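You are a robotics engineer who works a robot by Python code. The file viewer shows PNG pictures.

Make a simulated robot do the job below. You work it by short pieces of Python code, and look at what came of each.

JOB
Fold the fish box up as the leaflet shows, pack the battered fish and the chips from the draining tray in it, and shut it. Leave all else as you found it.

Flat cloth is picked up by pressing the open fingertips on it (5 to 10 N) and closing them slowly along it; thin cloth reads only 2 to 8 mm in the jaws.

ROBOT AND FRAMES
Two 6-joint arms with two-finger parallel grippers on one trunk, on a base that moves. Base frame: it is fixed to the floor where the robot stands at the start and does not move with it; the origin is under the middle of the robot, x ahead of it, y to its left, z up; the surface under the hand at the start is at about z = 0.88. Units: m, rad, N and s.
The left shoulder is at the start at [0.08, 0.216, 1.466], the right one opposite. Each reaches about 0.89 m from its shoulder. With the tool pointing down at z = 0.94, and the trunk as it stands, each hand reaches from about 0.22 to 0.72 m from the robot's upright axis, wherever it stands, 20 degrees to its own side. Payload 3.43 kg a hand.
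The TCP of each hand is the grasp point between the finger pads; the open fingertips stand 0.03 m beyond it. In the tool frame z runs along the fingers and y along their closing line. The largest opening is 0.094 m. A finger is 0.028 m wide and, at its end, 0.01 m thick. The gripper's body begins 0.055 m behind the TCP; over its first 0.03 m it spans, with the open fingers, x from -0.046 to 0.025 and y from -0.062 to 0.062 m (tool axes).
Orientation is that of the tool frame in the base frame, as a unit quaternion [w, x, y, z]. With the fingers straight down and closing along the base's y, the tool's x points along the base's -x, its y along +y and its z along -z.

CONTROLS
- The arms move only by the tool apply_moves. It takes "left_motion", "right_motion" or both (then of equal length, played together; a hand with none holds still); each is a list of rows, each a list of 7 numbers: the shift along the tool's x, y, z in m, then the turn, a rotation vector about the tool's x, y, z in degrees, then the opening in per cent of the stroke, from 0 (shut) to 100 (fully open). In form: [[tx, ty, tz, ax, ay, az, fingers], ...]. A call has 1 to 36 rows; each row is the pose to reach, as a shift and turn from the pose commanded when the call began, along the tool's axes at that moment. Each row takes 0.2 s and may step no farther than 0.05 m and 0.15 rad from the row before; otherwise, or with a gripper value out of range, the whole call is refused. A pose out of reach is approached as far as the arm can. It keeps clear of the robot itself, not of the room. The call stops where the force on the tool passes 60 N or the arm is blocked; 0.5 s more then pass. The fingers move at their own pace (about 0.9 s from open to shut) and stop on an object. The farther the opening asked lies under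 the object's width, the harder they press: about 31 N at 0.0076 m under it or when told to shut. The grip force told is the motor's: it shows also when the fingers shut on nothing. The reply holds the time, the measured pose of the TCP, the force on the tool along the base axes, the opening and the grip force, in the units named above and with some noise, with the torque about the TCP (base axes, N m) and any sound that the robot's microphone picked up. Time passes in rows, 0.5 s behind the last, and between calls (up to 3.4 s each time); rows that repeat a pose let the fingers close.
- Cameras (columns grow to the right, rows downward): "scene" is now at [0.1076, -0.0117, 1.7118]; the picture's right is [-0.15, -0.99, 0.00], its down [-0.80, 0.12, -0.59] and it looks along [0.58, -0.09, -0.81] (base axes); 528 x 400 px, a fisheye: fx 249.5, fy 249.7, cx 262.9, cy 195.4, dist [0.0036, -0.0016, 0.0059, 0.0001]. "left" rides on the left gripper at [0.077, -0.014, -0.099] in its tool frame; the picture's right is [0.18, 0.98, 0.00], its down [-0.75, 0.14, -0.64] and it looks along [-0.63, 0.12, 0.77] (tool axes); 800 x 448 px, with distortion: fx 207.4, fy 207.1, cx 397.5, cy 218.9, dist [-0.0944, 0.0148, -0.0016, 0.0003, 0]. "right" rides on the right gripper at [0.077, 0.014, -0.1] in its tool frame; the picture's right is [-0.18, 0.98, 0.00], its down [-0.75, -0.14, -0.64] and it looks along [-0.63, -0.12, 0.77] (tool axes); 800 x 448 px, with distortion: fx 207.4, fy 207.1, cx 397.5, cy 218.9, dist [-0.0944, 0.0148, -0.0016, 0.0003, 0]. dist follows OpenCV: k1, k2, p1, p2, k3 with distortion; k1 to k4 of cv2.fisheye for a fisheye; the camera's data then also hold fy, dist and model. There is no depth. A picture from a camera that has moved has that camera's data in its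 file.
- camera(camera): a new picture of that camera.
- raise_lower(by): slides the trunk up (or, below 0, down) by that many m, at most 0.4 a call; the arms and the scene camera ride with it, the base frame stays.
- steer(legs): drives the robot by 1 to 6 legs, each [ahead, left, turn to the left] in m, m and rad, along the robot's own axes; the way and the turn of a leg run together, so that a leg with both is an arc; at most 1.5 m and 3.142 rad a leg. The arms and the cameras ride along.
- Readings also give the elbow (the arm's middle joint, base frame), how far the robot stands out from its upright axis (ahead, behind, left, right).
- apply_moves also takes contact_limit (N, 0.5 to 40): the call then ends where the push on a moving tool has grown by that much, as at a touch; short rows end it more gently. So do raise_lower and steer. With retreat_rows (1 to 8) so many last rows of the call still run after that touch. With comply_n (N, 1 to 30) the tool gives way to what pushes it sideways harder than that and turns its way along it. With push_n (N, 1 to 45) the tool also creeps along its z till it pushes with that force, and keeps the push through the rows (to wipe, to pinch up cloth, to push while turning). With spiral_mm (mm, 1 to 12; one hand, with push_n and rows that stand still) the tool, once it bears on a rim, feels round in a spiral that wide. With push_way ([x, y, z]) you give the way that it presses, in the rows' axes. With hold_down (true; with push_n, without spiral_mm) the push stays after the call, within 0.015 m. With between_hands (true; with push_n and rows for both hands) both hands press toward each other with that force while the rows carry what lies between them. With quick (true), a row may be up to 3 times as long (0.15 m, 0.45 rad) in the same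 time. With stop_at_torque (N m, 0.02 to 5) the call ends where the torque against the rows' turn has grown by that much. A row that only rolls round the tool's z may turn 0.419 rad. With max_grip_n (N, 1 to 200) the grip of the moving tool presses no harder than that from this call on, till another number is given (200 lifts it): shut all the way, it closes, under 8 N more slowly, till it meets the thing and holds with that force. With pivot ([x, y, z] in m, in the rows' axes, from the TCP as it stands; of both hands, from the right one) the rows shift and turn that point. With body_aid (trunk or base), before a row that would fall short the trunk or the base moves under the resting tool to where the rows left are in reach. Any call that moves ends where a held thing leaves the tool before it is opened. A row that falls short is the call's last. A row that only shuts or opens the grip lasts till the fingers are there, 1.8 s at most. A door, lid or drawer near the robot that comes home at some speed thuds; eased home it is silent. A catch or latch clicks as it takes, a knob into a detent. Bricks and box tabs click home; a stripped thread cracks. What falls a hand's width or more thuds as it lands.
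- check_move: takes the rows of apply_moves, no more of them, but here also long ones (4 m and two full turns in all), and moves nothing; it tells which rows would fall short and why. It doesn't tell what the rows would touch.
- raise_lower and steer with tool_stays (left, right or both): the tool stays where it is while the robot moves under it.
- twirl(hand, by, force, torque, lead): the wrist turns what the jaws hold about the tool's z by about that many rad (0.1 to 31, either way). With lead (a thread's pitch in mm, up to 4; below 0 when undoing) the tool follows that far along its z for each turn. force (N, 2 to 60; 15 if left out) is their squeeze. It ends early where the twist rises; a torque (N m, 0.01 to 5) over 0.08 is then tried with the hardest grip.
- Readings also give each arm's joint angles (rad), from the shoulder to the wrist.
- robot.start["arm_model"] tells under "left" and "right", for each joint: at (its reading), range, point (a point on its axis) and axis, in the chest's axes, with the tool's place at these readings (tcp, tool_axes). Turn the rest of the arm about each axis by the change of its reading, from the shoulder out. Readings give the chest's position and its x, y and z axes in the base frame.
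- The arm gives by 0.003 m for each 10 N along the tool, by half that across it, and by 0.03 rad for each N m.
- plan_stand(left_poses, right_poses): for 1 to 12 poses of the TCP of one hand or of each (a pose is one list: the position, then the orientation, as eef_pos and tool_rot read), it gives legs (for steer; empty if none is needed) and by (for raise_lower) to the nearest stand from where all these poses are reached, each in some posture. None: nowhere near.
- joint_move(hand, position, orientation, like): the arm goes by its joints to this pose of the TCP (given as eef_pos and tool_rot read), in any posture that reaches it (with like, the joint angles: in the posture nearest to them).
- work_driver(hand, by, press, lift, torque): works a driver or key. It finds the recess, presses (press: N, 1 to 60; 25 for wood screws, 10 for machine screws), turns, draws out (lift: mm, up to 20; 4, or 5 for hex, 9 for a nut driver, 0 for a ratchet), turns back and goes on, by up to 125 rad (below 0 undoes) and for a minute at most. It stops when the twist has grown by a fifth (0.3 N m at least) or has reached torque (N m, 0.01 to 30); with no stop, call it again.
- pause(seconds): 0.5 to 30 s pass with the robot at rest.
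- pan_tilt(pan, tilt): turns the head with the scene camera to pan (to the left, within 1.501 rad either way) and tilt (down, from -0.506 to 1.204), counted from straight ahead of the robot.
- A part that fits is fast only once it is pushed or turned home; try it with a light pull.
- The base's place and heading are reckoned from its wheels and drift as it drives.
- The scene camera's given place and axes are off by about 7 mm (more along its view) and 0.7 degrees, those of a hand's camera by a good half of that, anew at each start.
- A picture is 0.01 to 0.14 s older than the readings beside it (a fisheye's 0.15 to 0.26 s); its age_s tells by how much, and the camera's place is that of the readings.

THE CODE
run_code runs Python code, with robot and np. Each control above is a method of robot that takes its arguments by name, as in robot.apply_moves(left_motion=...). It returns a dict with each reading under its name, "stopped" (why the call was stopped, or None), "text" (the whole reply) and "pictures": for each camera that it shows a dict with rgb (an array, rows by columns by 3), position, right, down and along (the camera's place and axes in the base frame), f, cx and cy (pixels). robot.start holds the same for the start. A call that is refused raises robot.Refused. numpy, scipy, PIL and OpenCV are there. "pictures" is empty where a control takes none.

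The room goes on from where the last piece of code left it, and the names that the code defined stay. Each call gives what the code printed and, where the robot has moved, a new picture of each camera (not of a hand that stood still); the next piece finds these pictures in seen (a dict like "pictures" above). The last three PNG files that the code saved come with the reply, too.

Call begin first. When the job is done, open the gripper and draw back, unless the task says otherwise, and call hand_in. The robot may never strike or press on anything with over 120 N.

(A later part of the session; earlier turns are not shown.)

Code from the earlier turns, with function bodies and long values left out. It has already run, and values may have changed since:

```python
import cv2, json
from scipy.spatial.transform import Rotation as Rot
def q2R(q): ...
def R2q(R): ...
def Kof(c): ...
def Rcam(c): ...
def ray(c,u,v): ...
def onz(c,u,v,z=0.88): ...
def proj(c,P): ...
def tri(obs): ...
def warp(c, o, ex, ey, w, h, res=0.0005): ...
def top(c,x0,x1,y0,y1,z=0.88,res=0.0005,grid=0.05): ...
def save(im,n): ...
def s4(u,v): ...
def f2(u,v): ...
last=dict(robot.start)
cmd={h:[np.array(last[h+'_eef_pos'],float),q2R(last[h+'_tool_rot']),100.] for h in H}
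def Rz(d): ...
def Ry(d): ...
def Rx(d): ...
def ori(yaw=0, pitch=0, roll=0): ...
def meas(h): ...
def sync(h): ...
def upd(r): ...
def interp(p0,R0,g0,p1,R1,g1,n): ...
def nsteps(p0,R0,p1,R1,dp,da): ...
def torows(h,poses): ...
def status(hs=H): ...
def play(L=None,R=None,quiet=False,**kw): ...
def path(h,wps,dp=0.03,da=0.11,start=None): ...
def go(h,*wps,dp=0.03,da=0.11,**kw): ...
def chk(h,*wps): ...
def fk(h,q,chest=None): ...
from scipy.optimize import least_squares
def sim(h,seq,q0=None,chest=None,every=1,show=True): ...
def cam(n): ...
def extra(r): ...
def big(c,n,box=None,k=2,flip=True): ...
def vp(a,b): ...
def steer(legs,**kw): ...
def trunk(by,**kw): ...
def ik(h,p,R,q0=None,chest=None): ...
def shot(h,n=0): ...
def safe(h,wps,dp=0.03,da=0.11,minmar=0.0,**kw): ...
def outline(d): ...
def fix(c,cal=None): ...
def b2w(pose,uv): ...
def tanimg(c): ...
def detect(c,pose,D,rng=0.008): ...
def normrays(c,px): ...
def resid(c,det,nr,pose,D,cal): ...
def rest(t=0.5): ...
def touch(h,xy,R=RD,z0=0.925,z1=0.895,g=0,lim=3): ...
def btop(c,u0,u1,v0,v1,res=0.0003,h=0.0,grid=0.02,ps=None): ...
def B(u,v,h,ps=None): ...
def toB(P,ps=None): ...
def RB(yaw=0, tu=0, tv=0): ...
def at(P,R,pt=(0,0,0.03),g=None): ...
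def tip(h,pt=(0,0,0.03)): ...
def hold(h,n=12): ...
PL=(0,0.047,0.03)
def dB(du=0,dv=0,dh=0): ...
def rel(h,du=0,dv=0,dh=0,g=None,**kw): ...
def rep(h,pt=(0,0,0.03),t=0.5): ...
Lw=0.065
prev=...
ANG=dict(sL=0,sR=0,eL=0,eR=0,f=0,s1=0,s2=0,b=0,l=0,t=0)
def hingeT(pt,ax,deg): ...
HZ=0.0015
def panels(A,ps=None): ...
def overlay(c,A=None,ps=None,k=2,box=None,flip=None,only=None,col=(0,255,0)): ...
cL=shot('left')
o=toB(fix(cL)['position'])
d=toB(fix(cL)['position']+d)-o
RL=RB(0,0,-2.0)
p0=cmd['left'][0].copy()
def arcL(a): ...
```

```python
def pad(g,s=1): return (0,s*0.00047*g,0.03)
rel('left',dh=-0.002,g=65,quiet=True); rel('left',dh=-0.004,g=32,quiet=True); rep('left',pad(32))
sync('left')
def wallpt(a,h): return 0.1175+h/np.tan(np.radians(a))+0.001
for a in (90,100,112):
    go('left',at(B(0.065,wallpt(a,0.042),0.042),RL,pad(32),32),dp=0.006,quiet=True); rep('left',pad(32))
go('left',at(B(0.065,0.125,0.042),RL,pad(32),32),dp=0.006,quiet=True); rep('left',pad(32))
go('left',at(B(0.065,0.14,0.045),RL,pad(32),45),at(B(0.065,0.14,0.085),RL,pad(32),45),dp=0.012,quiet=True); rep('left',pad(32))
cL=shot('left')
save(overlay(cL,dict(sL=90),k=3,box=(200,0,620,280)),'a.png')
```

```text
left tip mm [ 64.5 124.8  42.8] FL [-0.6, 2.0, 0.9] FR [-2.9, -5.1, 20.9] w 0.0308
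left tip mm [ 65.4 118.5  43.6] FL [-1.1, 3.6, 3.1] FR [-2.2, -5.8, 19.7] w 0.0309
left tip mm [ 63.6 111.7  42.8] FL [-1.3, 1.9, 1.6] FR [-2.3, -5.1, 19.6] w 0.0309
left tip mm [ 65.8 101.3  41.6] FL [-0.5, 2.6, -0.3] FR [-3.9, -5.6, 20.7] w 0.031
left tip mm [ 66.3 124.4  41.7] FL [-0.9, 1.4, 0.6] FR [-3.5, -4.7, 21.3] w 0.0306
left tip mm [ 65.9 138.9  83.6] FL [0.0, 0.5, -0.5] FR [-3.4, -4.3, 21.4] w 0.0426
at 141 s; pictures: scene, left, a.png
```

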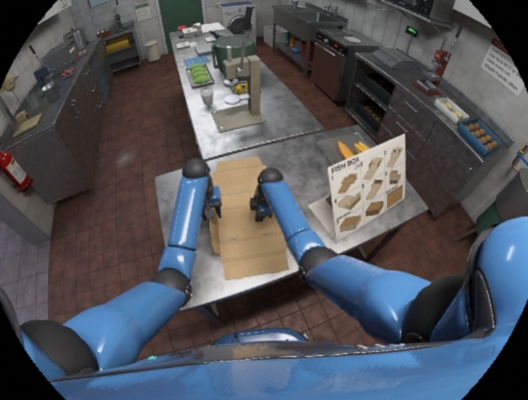

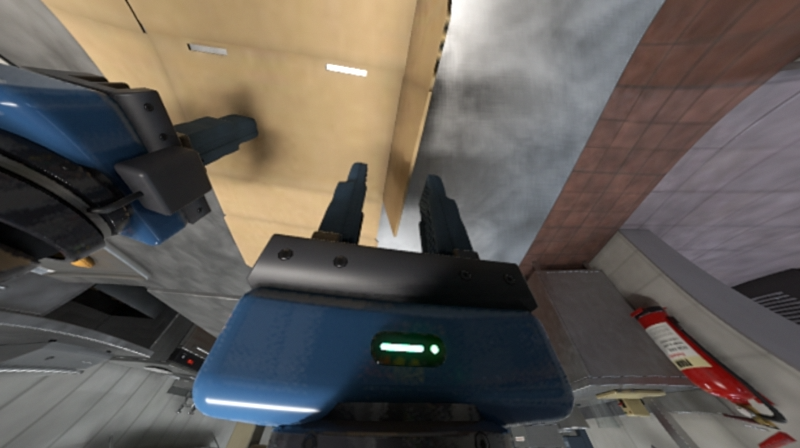

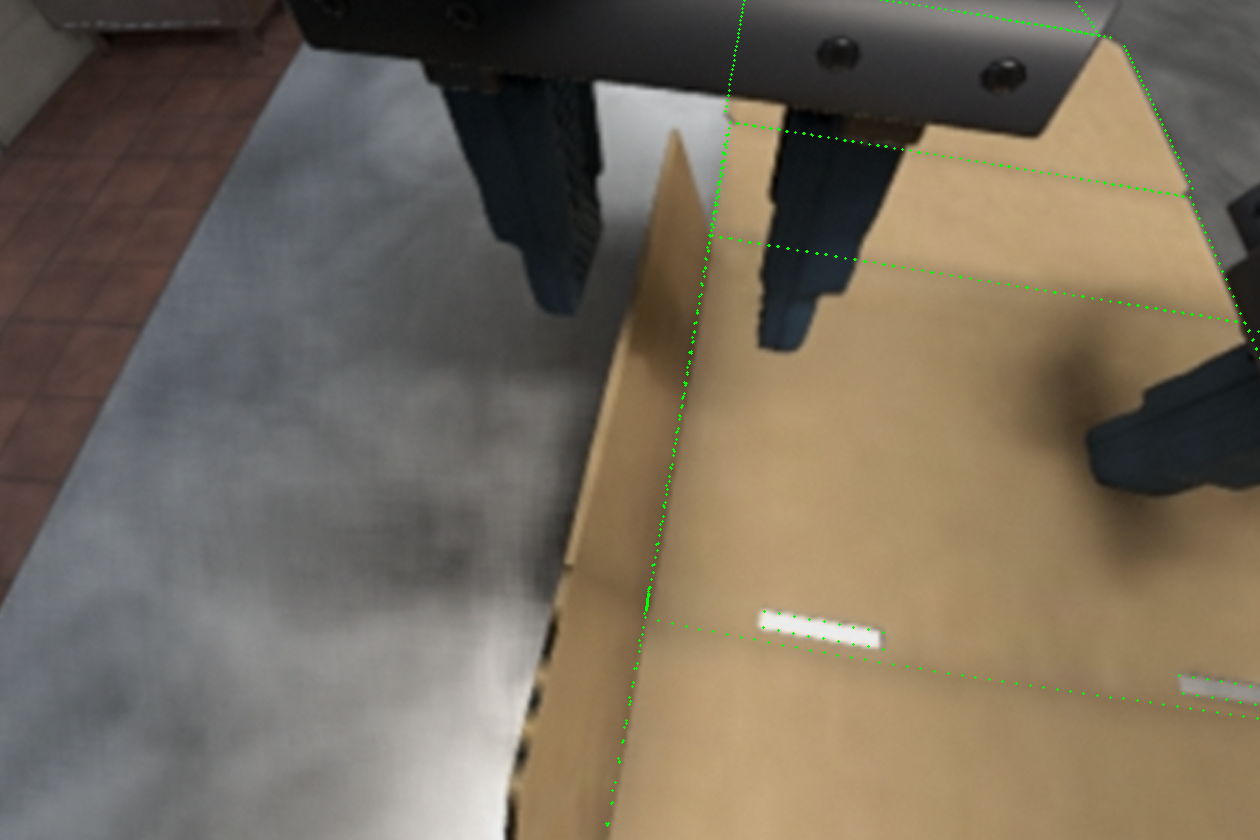

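```python
def fitang(obs,keys,A0=None):
    # obs: list of (cam,panel,index,u,v)
    A0={**ANG,**(A0 or {})}
    def f(x):
        A={**A0,**dict(zip(keys,x))};P=panels(A)
        return np.nan_to_num(np.concatenate([proj(fix(c),B(*P[n][i]))[0]-[u,v] for c,n,i,u,v in obs]),nan=500)
    s=least_squares(f,[A0[k] for k in keys]); print(dict(zip(keys,np.round(s.x,1))),'res',np.round(s.fun,1)); return dict(zip(keys,s.x))
def px(u,v,box=(200,0,620,280),k=3): return (box[2]-(u+.5)/k-.5,box[3]-(v+.5)/k-.5)
fitang([(cL,'sL',2,*px(677,129)),(cL,'sL',3,*px(572,565))],['sL'],dict(sL=75))
def overfold(h,a,s=1,u=0.065,hh=0.036,R=None):
    g=50; pd=pad(g,s)
    go(h,at(B(u,s*0.142,0.08),R,pd,g),at(B(u,s*0.142,hh),R,pd,g),dp=0.015,quiet=True)
    go(h,at(B(u,s*0.1185,hh),R,pd,g),at(B(u,s*wallpt(a,hh),hh),R,pd,g),dp=0.007,quiet=True); rep(h,pd)
    t=tip(h,pd); print('bent to',np.degrees(np.arctan2(t[2],s*t[1]-0.1185)))
    go(h,at(B(u,s*0.135,hh+0.004),R,pd,g),at(B(u,s*0.14,0.085),R,pd,g),dp=0.012,quiet=True)
overfold('left',126,R=RL)
cL=shot('left',0.5)
save(overlay(cL,dict(sL=90),k=3,box=(200,0,620,280)),'a.png')
```

```text
{'sL': np.float64(74.8)} res [ 0.2 -1.   0.2 -1.9]
left tip mm [66.5 91.5 35.5] FL [0.3, 4.8, 1.5] FR [-3.3, -6.1, 19.6] w 0.0472
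bent to 127.30561841735675
at 147 s; pictures: scene, left, a.png
```

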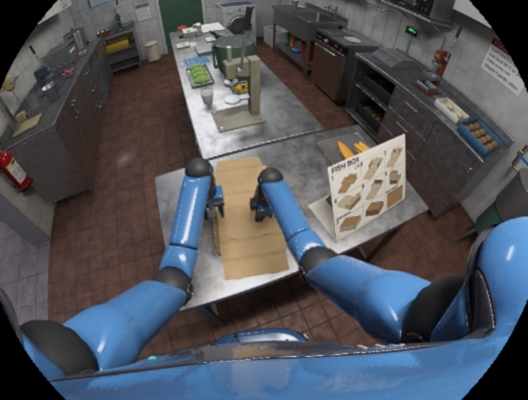

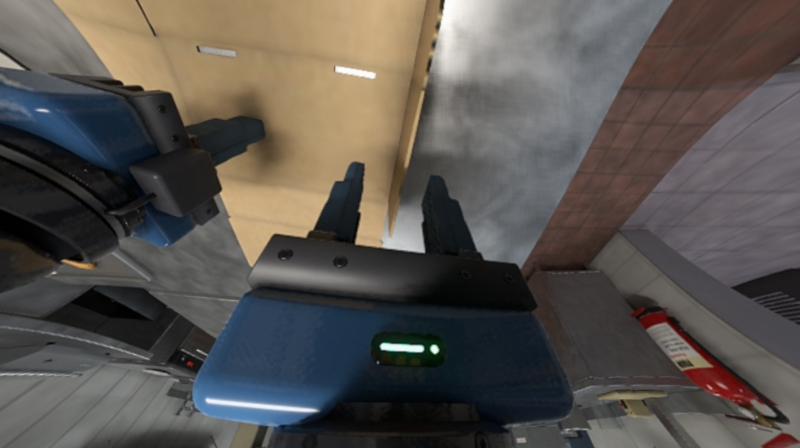

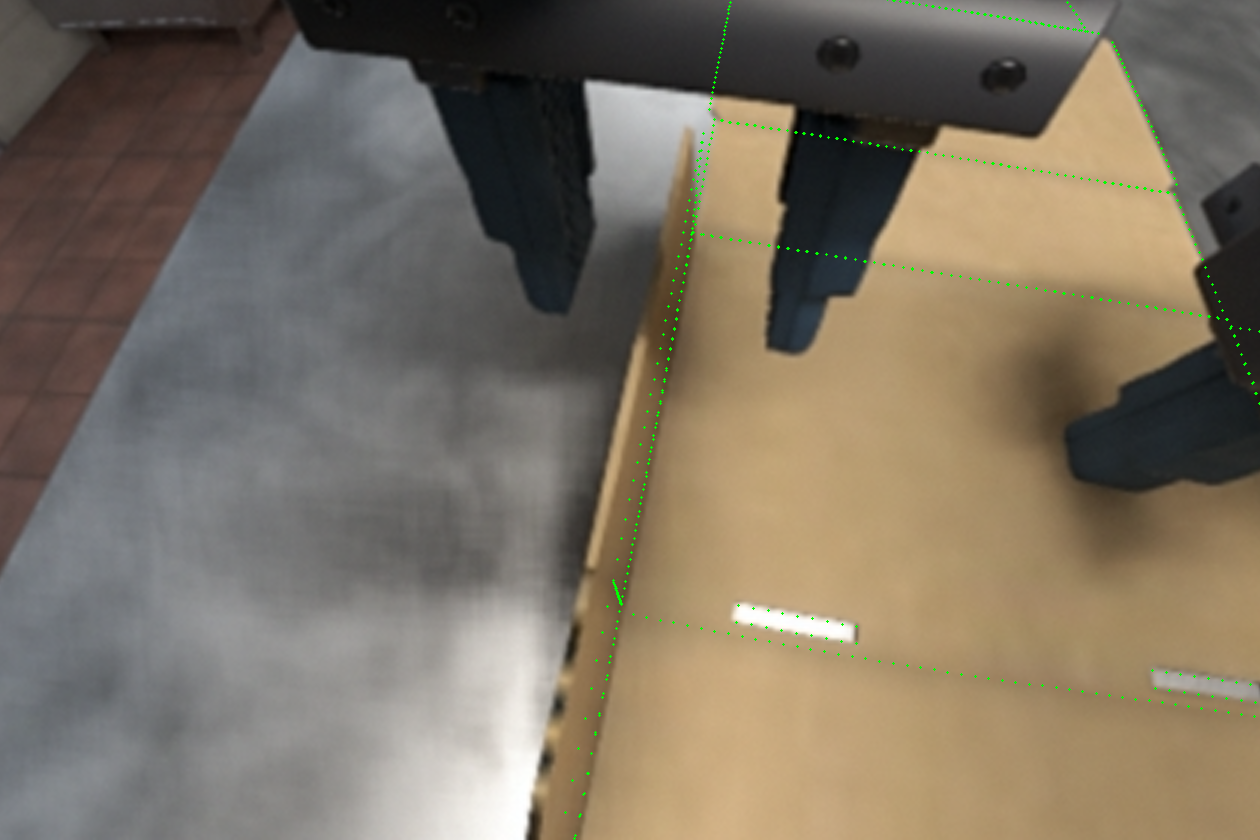

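```python
fitang([(cL,'sL',2,*px(691,128)),(cL,'sL',3,*px(596,571))],['sL'],dict(sL=85)); ANG['sL']=86
RR=RB(0,0,2.0); PR=pad(100,-1)
sync('right'); rel('right',dh=0.03,quiet=True)
safe('right',[at(B(0.065,-0.10,0.06),RB(45,0,5),g=0),at(B(0.065,-0.190,0.04),RR,PR,100)],quiet=True)
RhL=RB(-90,0,-10)
safe('left',[at(B(0.07,0.12,0.095),RB(-30,0,-5),g=0),at(B(0.07,0.05,0.095),RhL,g=0),at(B(0.07,0.045,0.009),RhL,g=0)],quiet=True)
hold('left',22)
safe('right',[at(B(0.065,-0.188,0.006),RR,PR,100)],quiet=True)
go('right',at(B(0.065,-0.188,-0.005),RR,PR,100),dp=0.002,contact_limit=3,quiet=True)
rel('right',dv=0.004,dh=-0.001,dp=0.002,quiet=True); rep('right',PR)
for i in range(8):
    rel('right',dv=0.0015,dp=0.001,quiet=True); rep('right',PR,0)
    if last['right_force'][1]<-12.5: break
```

```text
{'sL': np.float64(86.5)} res [-0.  -1.1  0.5 -1.7]
hold left  [0.0718 0.0421 0.0054] [-2.8, 2.9, 21.6]
STOPPED stopped in row 2 (right hand): the force on the tool changed by as much as was asked; the commanded pose now lies on the row's line, as far along as the tool got
right tip mm [  62.  -183.8    0.2] FL [-2.3, 5.9, 20.7] FR [0.4, -4.1, 4.5] w 0.0939
right tip mm [  62.5 -182.8    0.6] FL [-2.4, 5.2, 20.6] FR [1.7, -4.3, 5.1] w 0.0939
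right tip mm [  62.7 -182.6    0.6] FL [-0.6, 6.7, 20.3] FR [0.5, -5.8, 5.7] w 0.0939
right tip mm [  62.6 -182.6    0.6] FL [-1.2, 8.3, 20.8] FR [0.4, -11.0, 5.3] w 0.0939
right tip mm [  62.6 -182.4    0.6] FL [-1.6, 8.5, 19.9] FR [2.2, -14.0, 4.6] w 0.0939
at 164 s; pictures: scene, right, left
```

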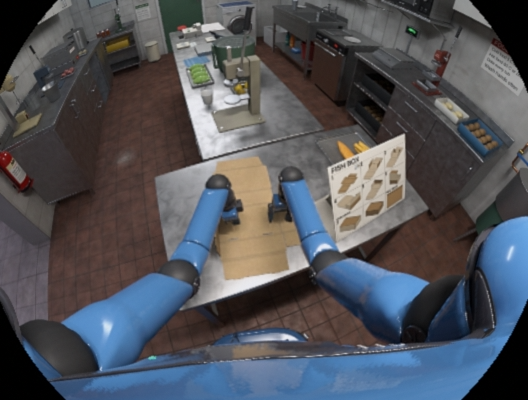

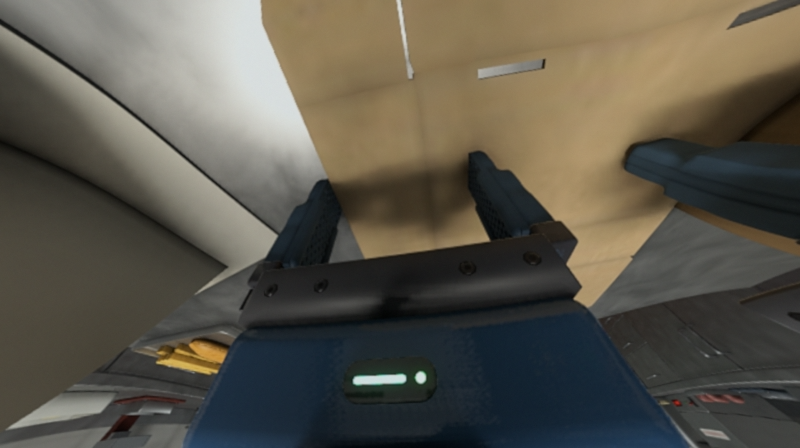

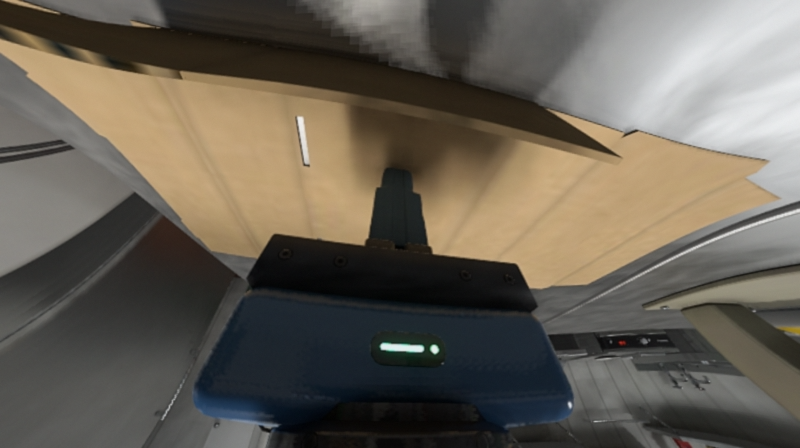

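```python
p0=cmd['right'][0].copy()
def arcR(a): a=np.radians(a); return p0+dB(0,Lw*(1-np.cos(a)),Lw*np.sin(a))
go('right',*[(arcR(t),) for t in (3,8,14,21,28,35,42,48)],quiet=True); rep('right',PR,0)
```

```text
right tip mm [  62.9 -160.9   49.7] FL [-0.7, 7.2, 19.1] FR [-0.3, -10.8, 9.0] w 0.0939
at 165 s; pictures: scene, right
```

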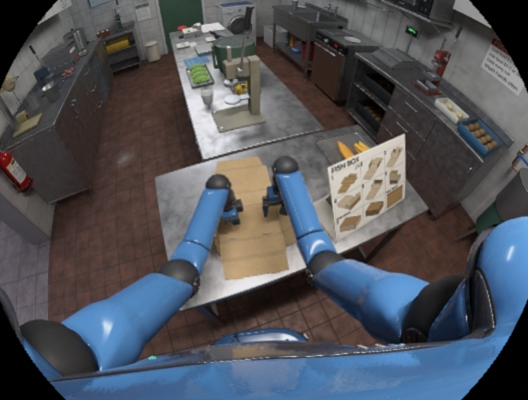

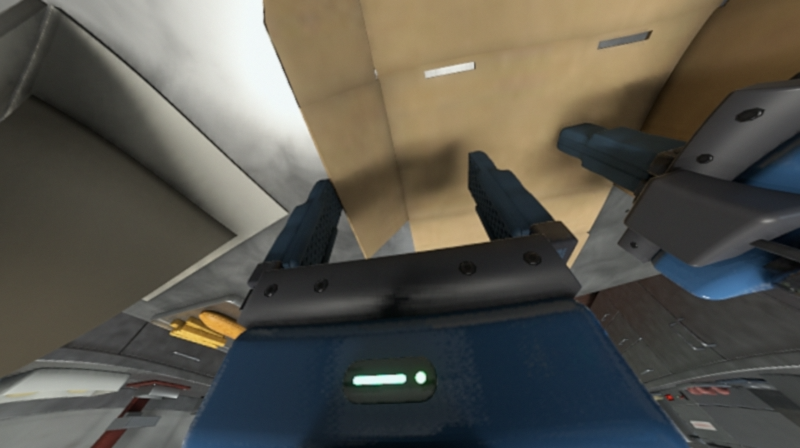

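```python
go('right',*[(arcR(t)+dB(0,-0.001,0.0),) for t in (54,60)],quiet=True); rep('right',PR,0)
rel('right',dv=-0.004,dh=-0.002,g=65,quiet=True); rel('right',dh=-0.004,g=50,quiet=True); rep('right',pad(50,-1))
sync('right')
pd=pad(50,-1)
go('right',at(B(0.065,-0.1185,0.04),RR,pd,50),at(B(0.065,-wallpt(127,0.036),0.036),RR,pd,50),dp=0.007,quiet=True); rep('right',pd)
t=tip('right',pd); print('bent to',np.degrees(np.arctan2(t[2],-t[1]-0.1185)))
go('right',at(B(0.065,-0.135,0.04),RR,pd,50),at(B(0.065,-0.14,0.085),RR,pd,50),dp=0.012,quiet=True)
cR=shot('right',0.5)
save(overlay(cR,dict(sR=90),k=3,box=(200,0,620,280)),'a.png')
```

```text
right tip mm [  62.7 -149.7   59.2] FL [0.1, 6.6, 20.4] FR [0.6, -7.1, 9.0] w 0.0939
right tip mm [  63.3 -130.5   66. ] FL [1.1, 7.3, 20.6] FR [-2.5, -9.8, 31.9] w 0.0478
right tip mm [ 63.  -93.5  21.6] FL [-0.8, 7.7, 19.6] FR [-0.8, -14.2, 5.6] w 0.0488
bent to 139.20377467685452
at 174 s; pictures: scene, right, a.png
```

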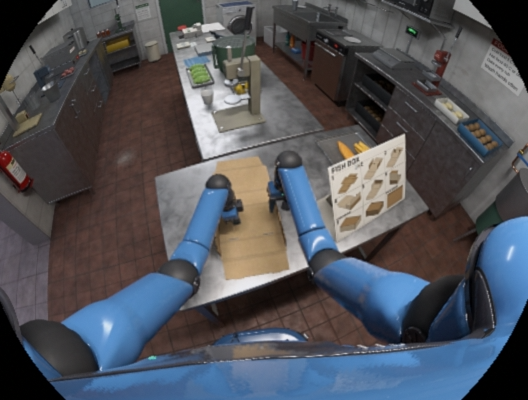

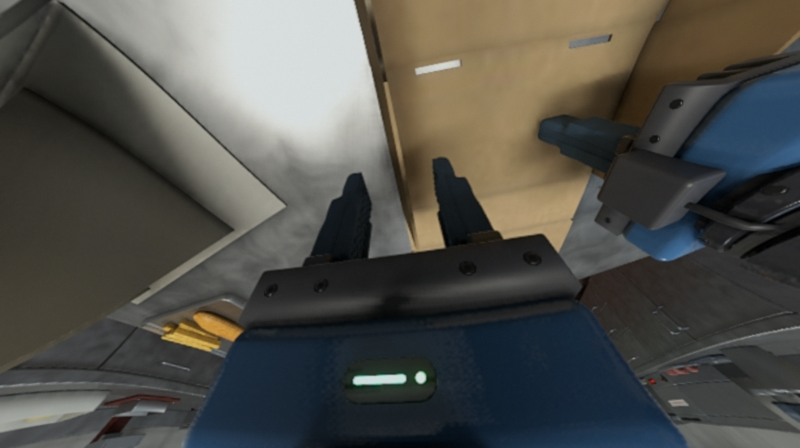

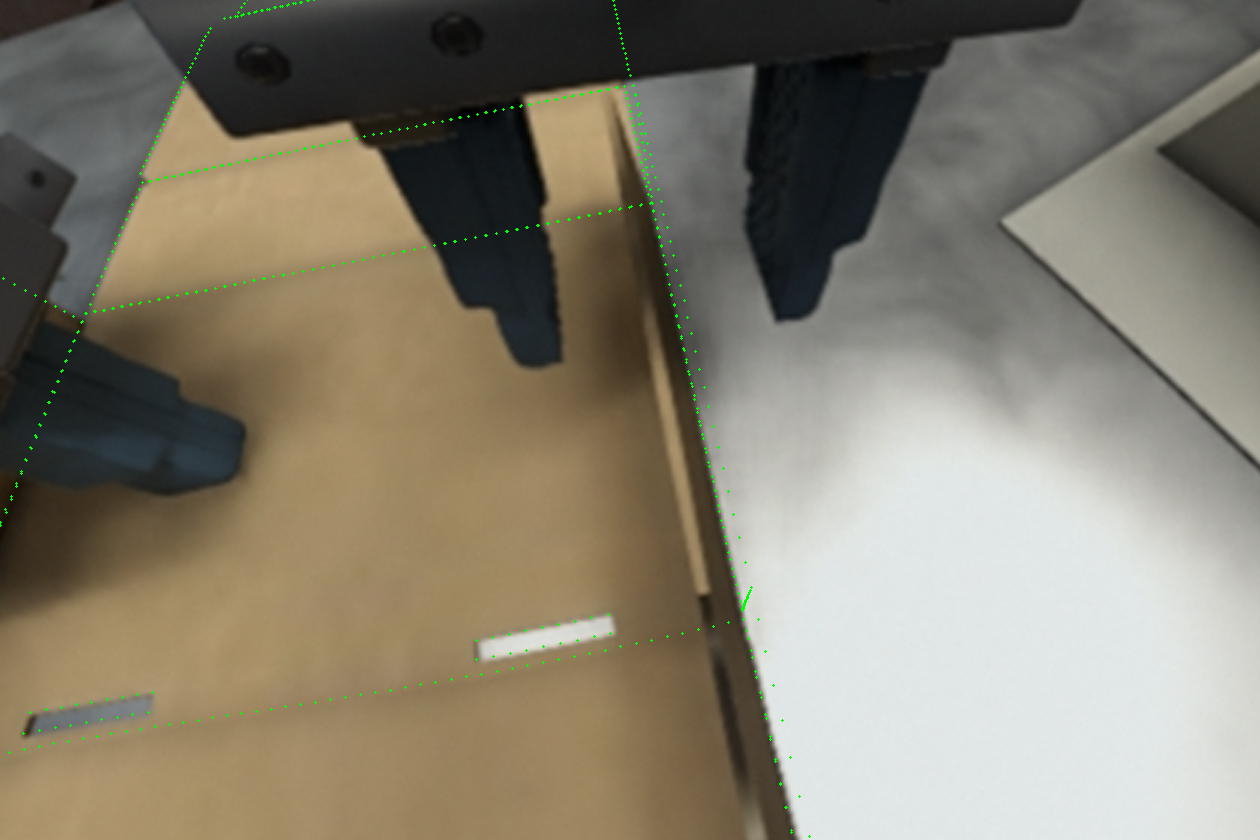

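```python
print(fitang([(cR,'sR',3,*px(701,595))],['sR'],dict(sR=95)))
rep('right',pd); print(meas('right')[0]-cmd['right'][0]); sync('right')
pin=pad(60,1)
def pushout(h,a,s,R,u=0.065,hh=0.04):
    pin=pad(70,-s)
    go(h,at(B(u,s*0.095,0.085),R,pin,70),at(B(u,s*0.095,hh),R,pin,70),dp=0.015,quiet=True)
    go(h,at(B(u,s*(0.116+hh/np.tan(np.radians(a))),hh),R,pin,70),dp=0.007,quiet=True); rep(h,pin)
    t=tip(h,pin); print('bent to',np.degrees(np.arctan2(t[2],s*t[1]-0.116)))
    go(h,at(B(u,s*0.10,hh+0.004),R,pin,70),at(B(u,s*0.10,0.085),R,pin,70),dp=0.012,quiet=True)
pushout('right',65,-1,RB(0,0,0))
cR=shot('right',0.5)
save(overlay(cR,dict(sR=90),k=3,box=(200,0,620,280)),'a.png')
```

```text
{'sR': np.float64(97.8)} res [-0.3 -1.3]
{'sR': np.float64(97.79964649310487)}
right tip mm [  66.3 -135.7   66.6] FL [-1.9, 4.7, 23.0] FR [-0.7, 0.6, -1.3] w 0.0466
[ 0.0012  0.0032 -0.0176]
right tip mm [  63.5 -134.5   40.5] FL [-2.5, 4.8, 22.4] FR [1.0, 0.4, -0.4] w 0.0658
bent to 65.45323584605848
at 181 s; pictures: scene, right, a.png
```

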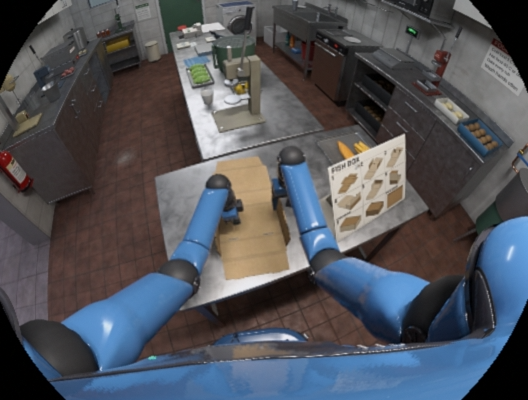

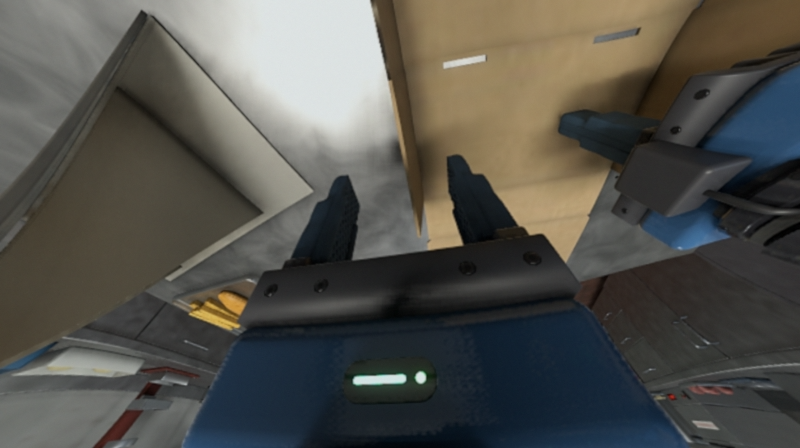

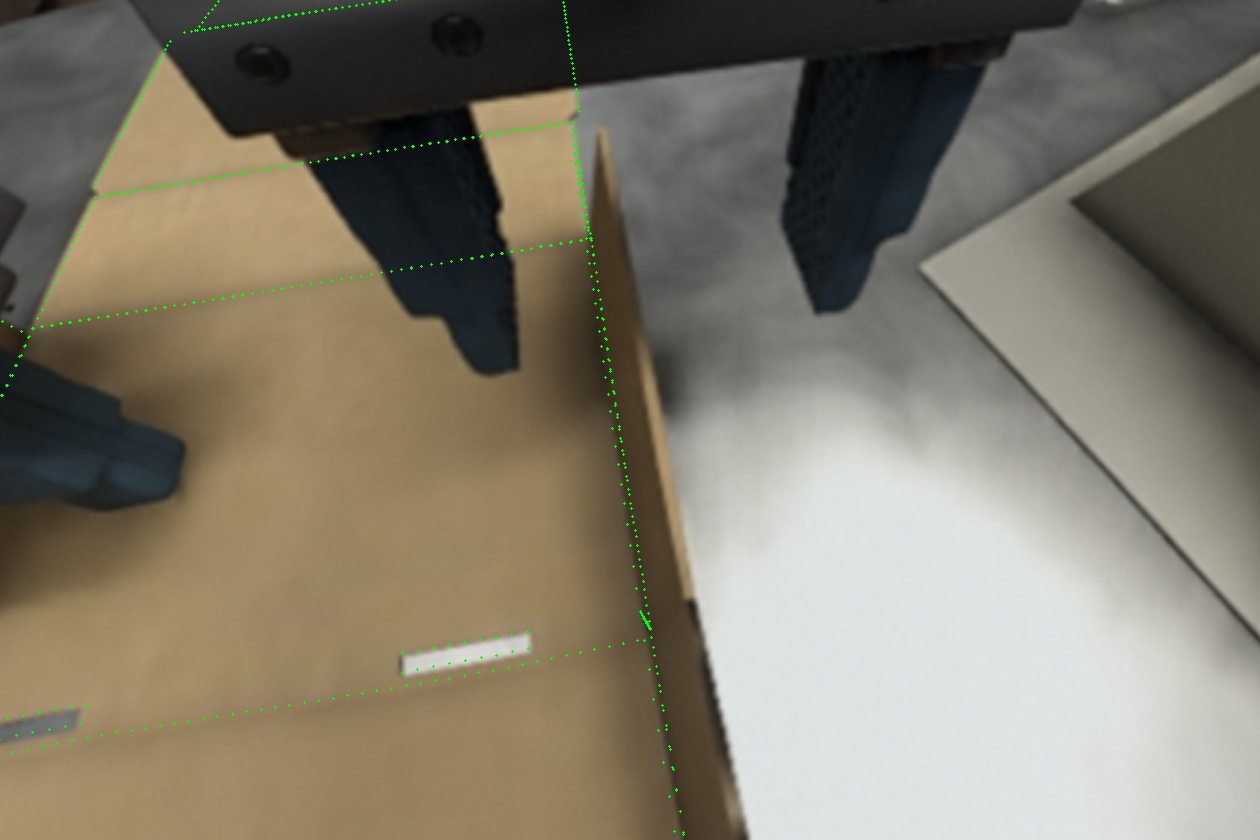

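```python
fitang([(cR,'sR',2,*px(600,128)),(cR,'sR',3,*px(686,600))],['sR'],dict(sR=85))
overfold('right',127,s=-1,R=RR)
cR=shot('right',0.5)
save(overlay(cR,dict(sR=90),k=3,box=(200,0,620,280)),'a.png')
```

```text
{'sR': np.float64(81.6)} res [-0.1 -1.3 -0.1 -0.5]
right tip mm [ 64.1 -93.4  36.1] FL [-1.5, 4.1, 22.6] FR [1.9, -2.9, 1.5] w 0.0469
bent to 124.84522963890338
at 186 s; pictures: scene, right, a.png
```

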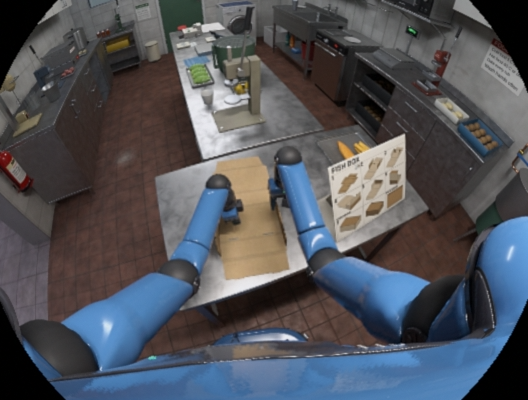

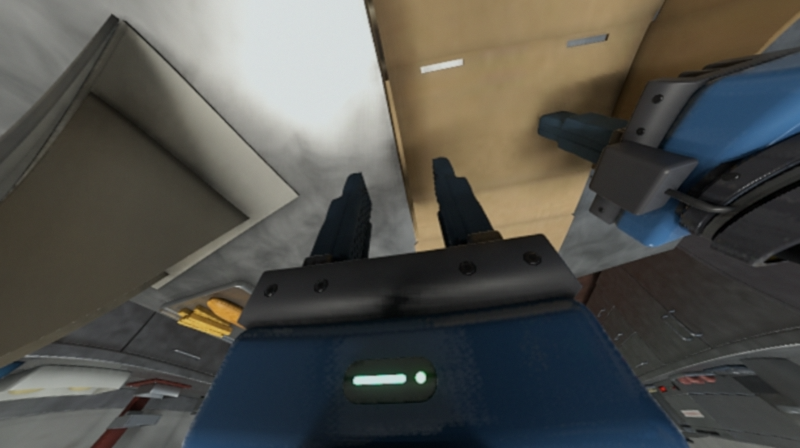

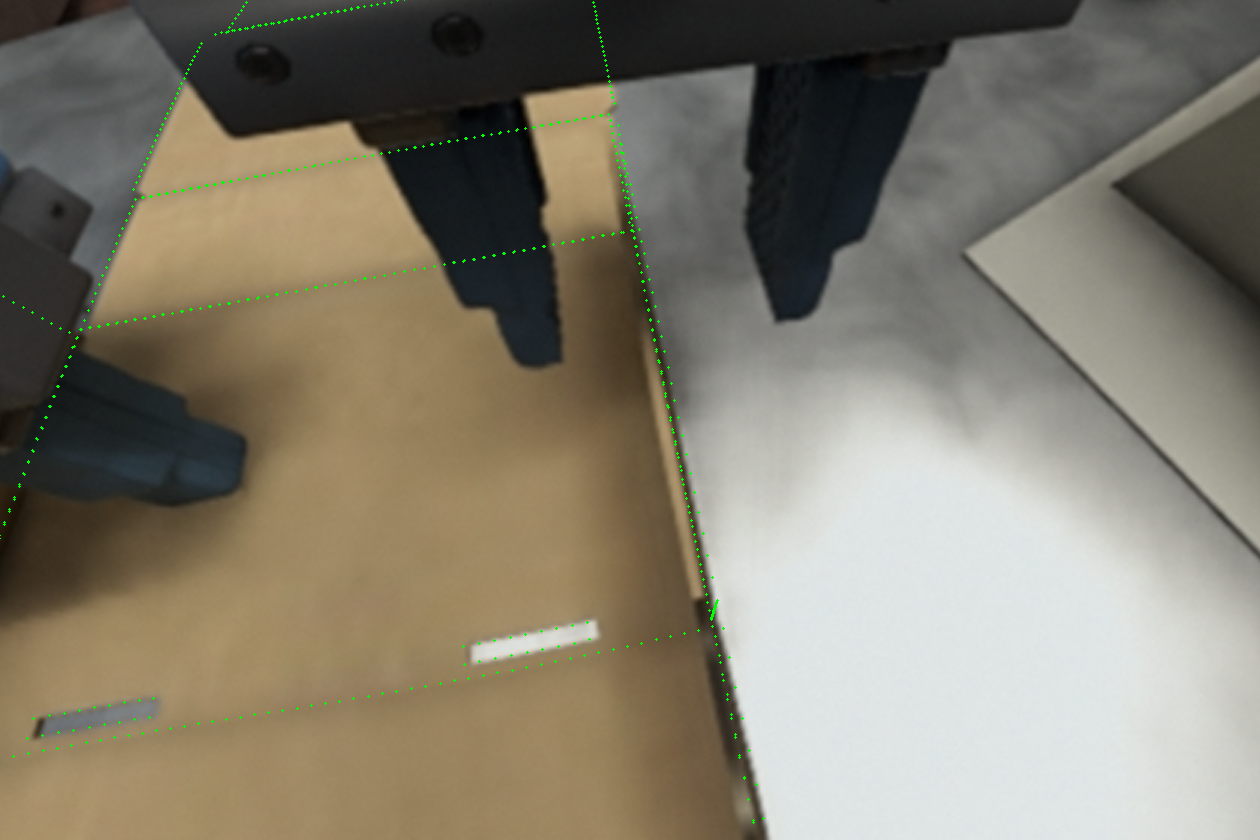

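```python
fitang([(cR,'sR',3,*px(693,599))],['sR'],dict(sR=90))
pushout('right',73,-1,RB(0,0,0))
cR=shot('right',0.5)
save(overlay(cR,dict(sR=90),k=3,box=(200,0,620,280)),'a.png')
```

```text
{'sR': np.float64(94.0)} res [-0.5 -2.1]
right tip mm [  64.5 -126.9   40.5] FL [-2.6, 4.5, 24.0] FR [0.4, 1.2, 0.6] w 0.0657
bent to 74.92449378366891
at 192 s; pictures: scene, right, a.png
```

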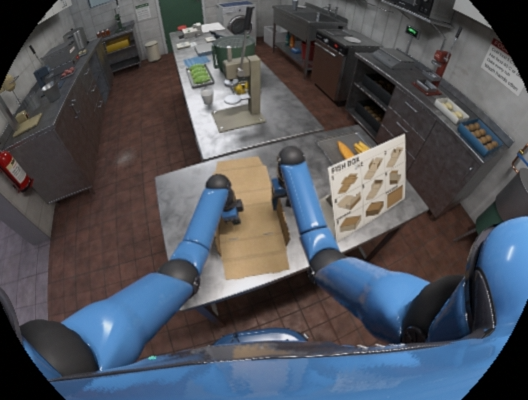

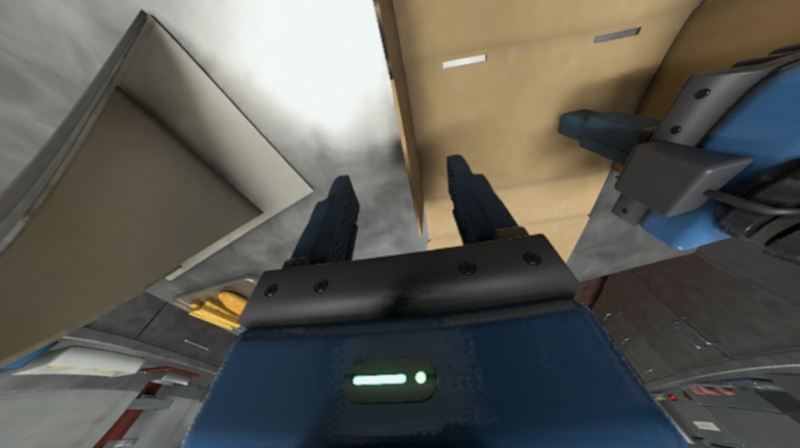

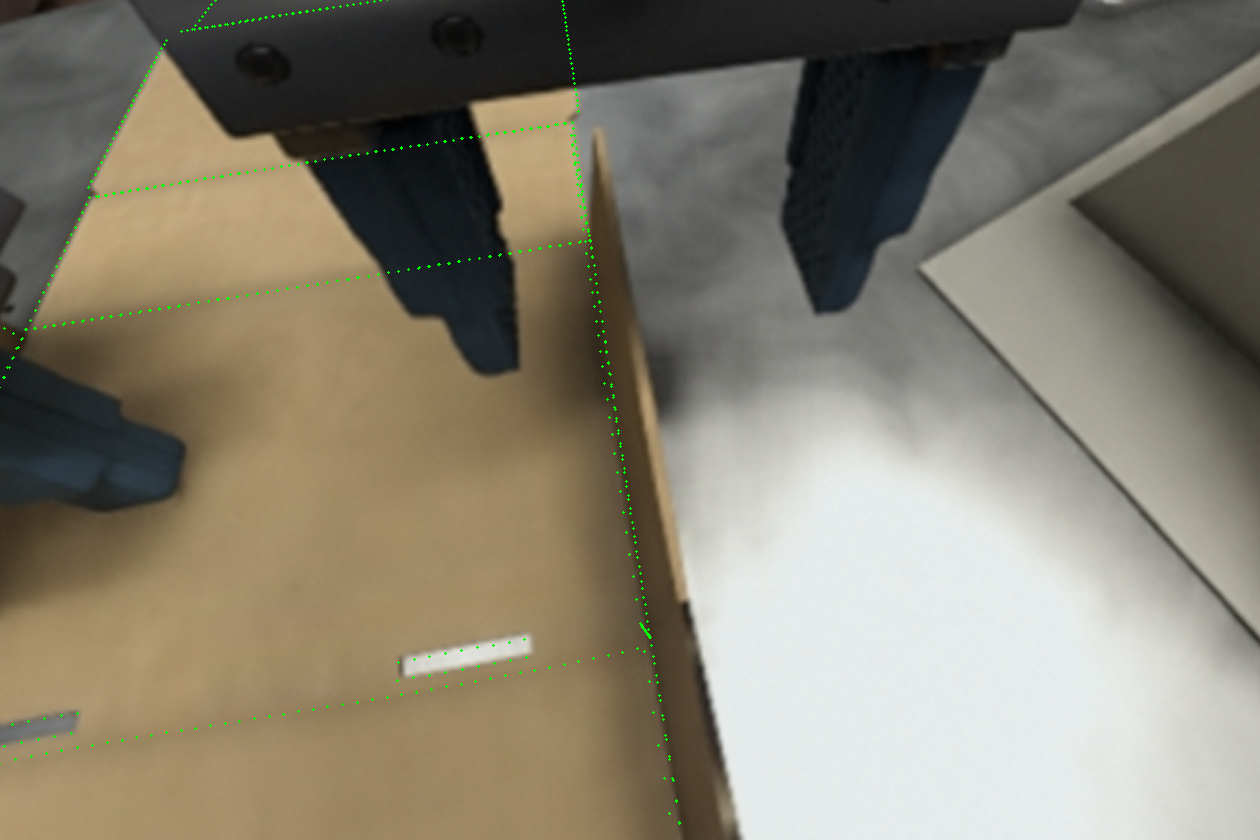

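```python
def unhold(h,dh=0.02):
    p,R=meas(h); cmd[h][0]=p-np.array([0,0,0.0003*last[h+'_force'][2]]); cmd[h][1]=R
    rel(h,dh=dh,quiet=True,dp=0.01); rest(); sync(h)
def holdat(h,u,v,R,n=15,hz=0.03):
    safe(h,[at(B(u,v,hz),R,g=0),at(B(u,v,0.009),R,g=0)],quiet=True); hold(h,n)
unhold('left'); holdat('left',0.11,0.06,RhL,15)
R0=RB(0,0,0)
overfold('right',91,s=-1,R=R0,hh=0.045)
def earpose(s,phi,r=0.038,hh=0.02,g=34,off=0.0,k=100/130):
    # s=+1 left ear, -1 right ear; the outer pad's hinge-side edge lies on the ear's outer face
    a=np.radians(phi); d=np.array([-np.cos(a),-s*np.sin(a)]); n=np.array([-np.sin(a),s*np.cos(a)])
    P=np.array([0.002,s*0.1175])+r*d+(0.0015+off)*n
    return at(B(P[0],P[1],hh),RB(s*phi*k,0,0),(-0.014,s*0.00047*g,0.03),g)
safe('right',[earpose(-1,0,hh=0.085,off=0.014),earpose(-1,0,off=0.014)],dp=0.015,quiet=True)
safe('right',[earpose(-1,a) for a in (0,8,16,24,32,40)],quiet=True); rep('right')
```

```text
hold left  [0.1092 0.0581 0.0041] [-4.1, 2.7, 15.3]
right tip mm [  64.5 -117.6   45.5] FL [-4.4, 3.2, 13.5] FR [-0.2, -0.7, -0.6] w 0.0465
bent to 91.12603816463638
right tip mm [-33.4 -76.3  20.7] FL [-0.6, 3.3, 15.7] FR [-4.2, -4.9, 4.4] w 0.0324
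at 207 s; pictures: scene, right, left
```

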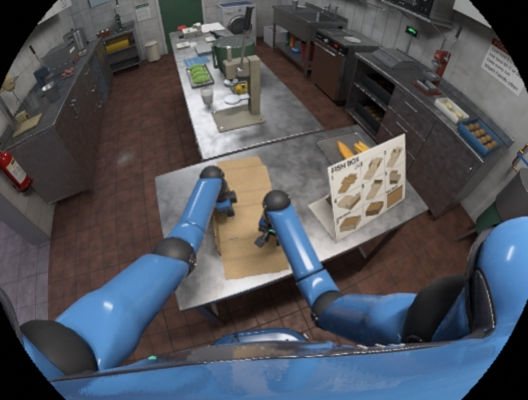

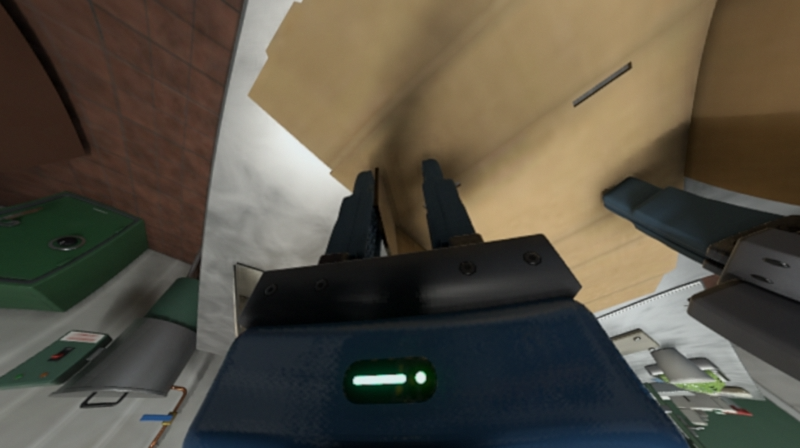

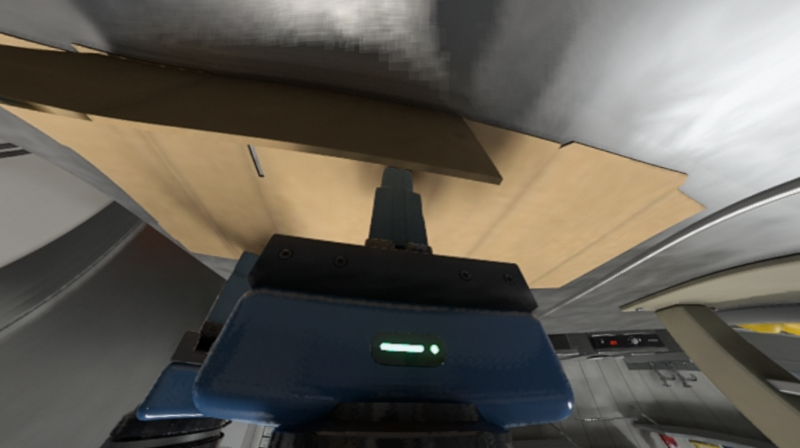

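```python
for seg in ((48,56,64),(72,80,88),(96,104,112),(120,128)):
    safe('right',[earpose(-1,a,hh=0.022) for a in seg],quiet=True); rep('right',t=0)
    if np.linalg.norm(last['right_force'])>15: break
```

```text
right tip mm [-16.9 -66.3  24.1] FL [-0.4, 5.9, 13.4] FR [-8.8, -10.2, 8.1] w 0.0333
at 208 s; pictures: scene, right
```

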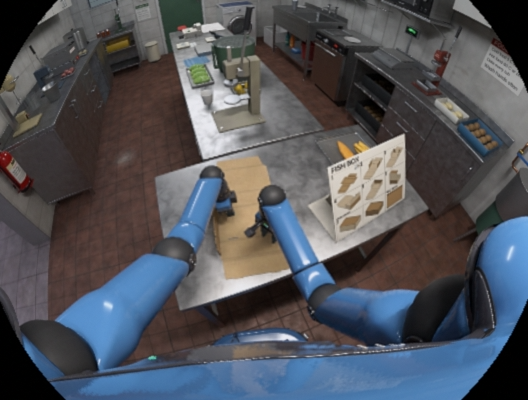

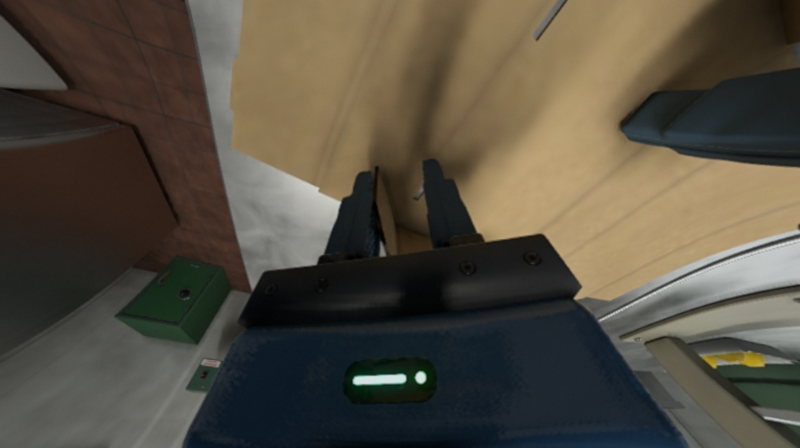

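```python
c0=shot('right'); s0=cam('scene'); s0['hand']='scene'
print(last['right_ft_torque'])
save(overlay(c0,dict(sR=90,eR=64),k=4,box=(260,60,560,280)),'a.png')
safe('right',[earpose(-1,a,hh=0.022) for a in (56,48,40,32)],quiet=True); rep('right',t=0)
safe('right',[earpose(-1,24,hh=0.022,off=0.003)],quiet=True); rep('right',t=0)
c1=shot('right')
save(overlay(c1,dict(sR=90,eR=24),k=4,box=(260,60,560,280)),'b.png')
```

```text
[-0.17, 0.07, -0.09]
right tip mm [-37.7 -78.9  22.6] FL [-1.8, 3.7, 15.3] FR [0.3, 0.6, -1.4] w 0.0315
right tip mm [-43.9 -87.2  21.3] FL [-1.4, 3.3, 15.6] FR [-1.2, 0.1, -1.0] w 0.0315
at 210 s; pictures: scene, right, a.png, b.png
```

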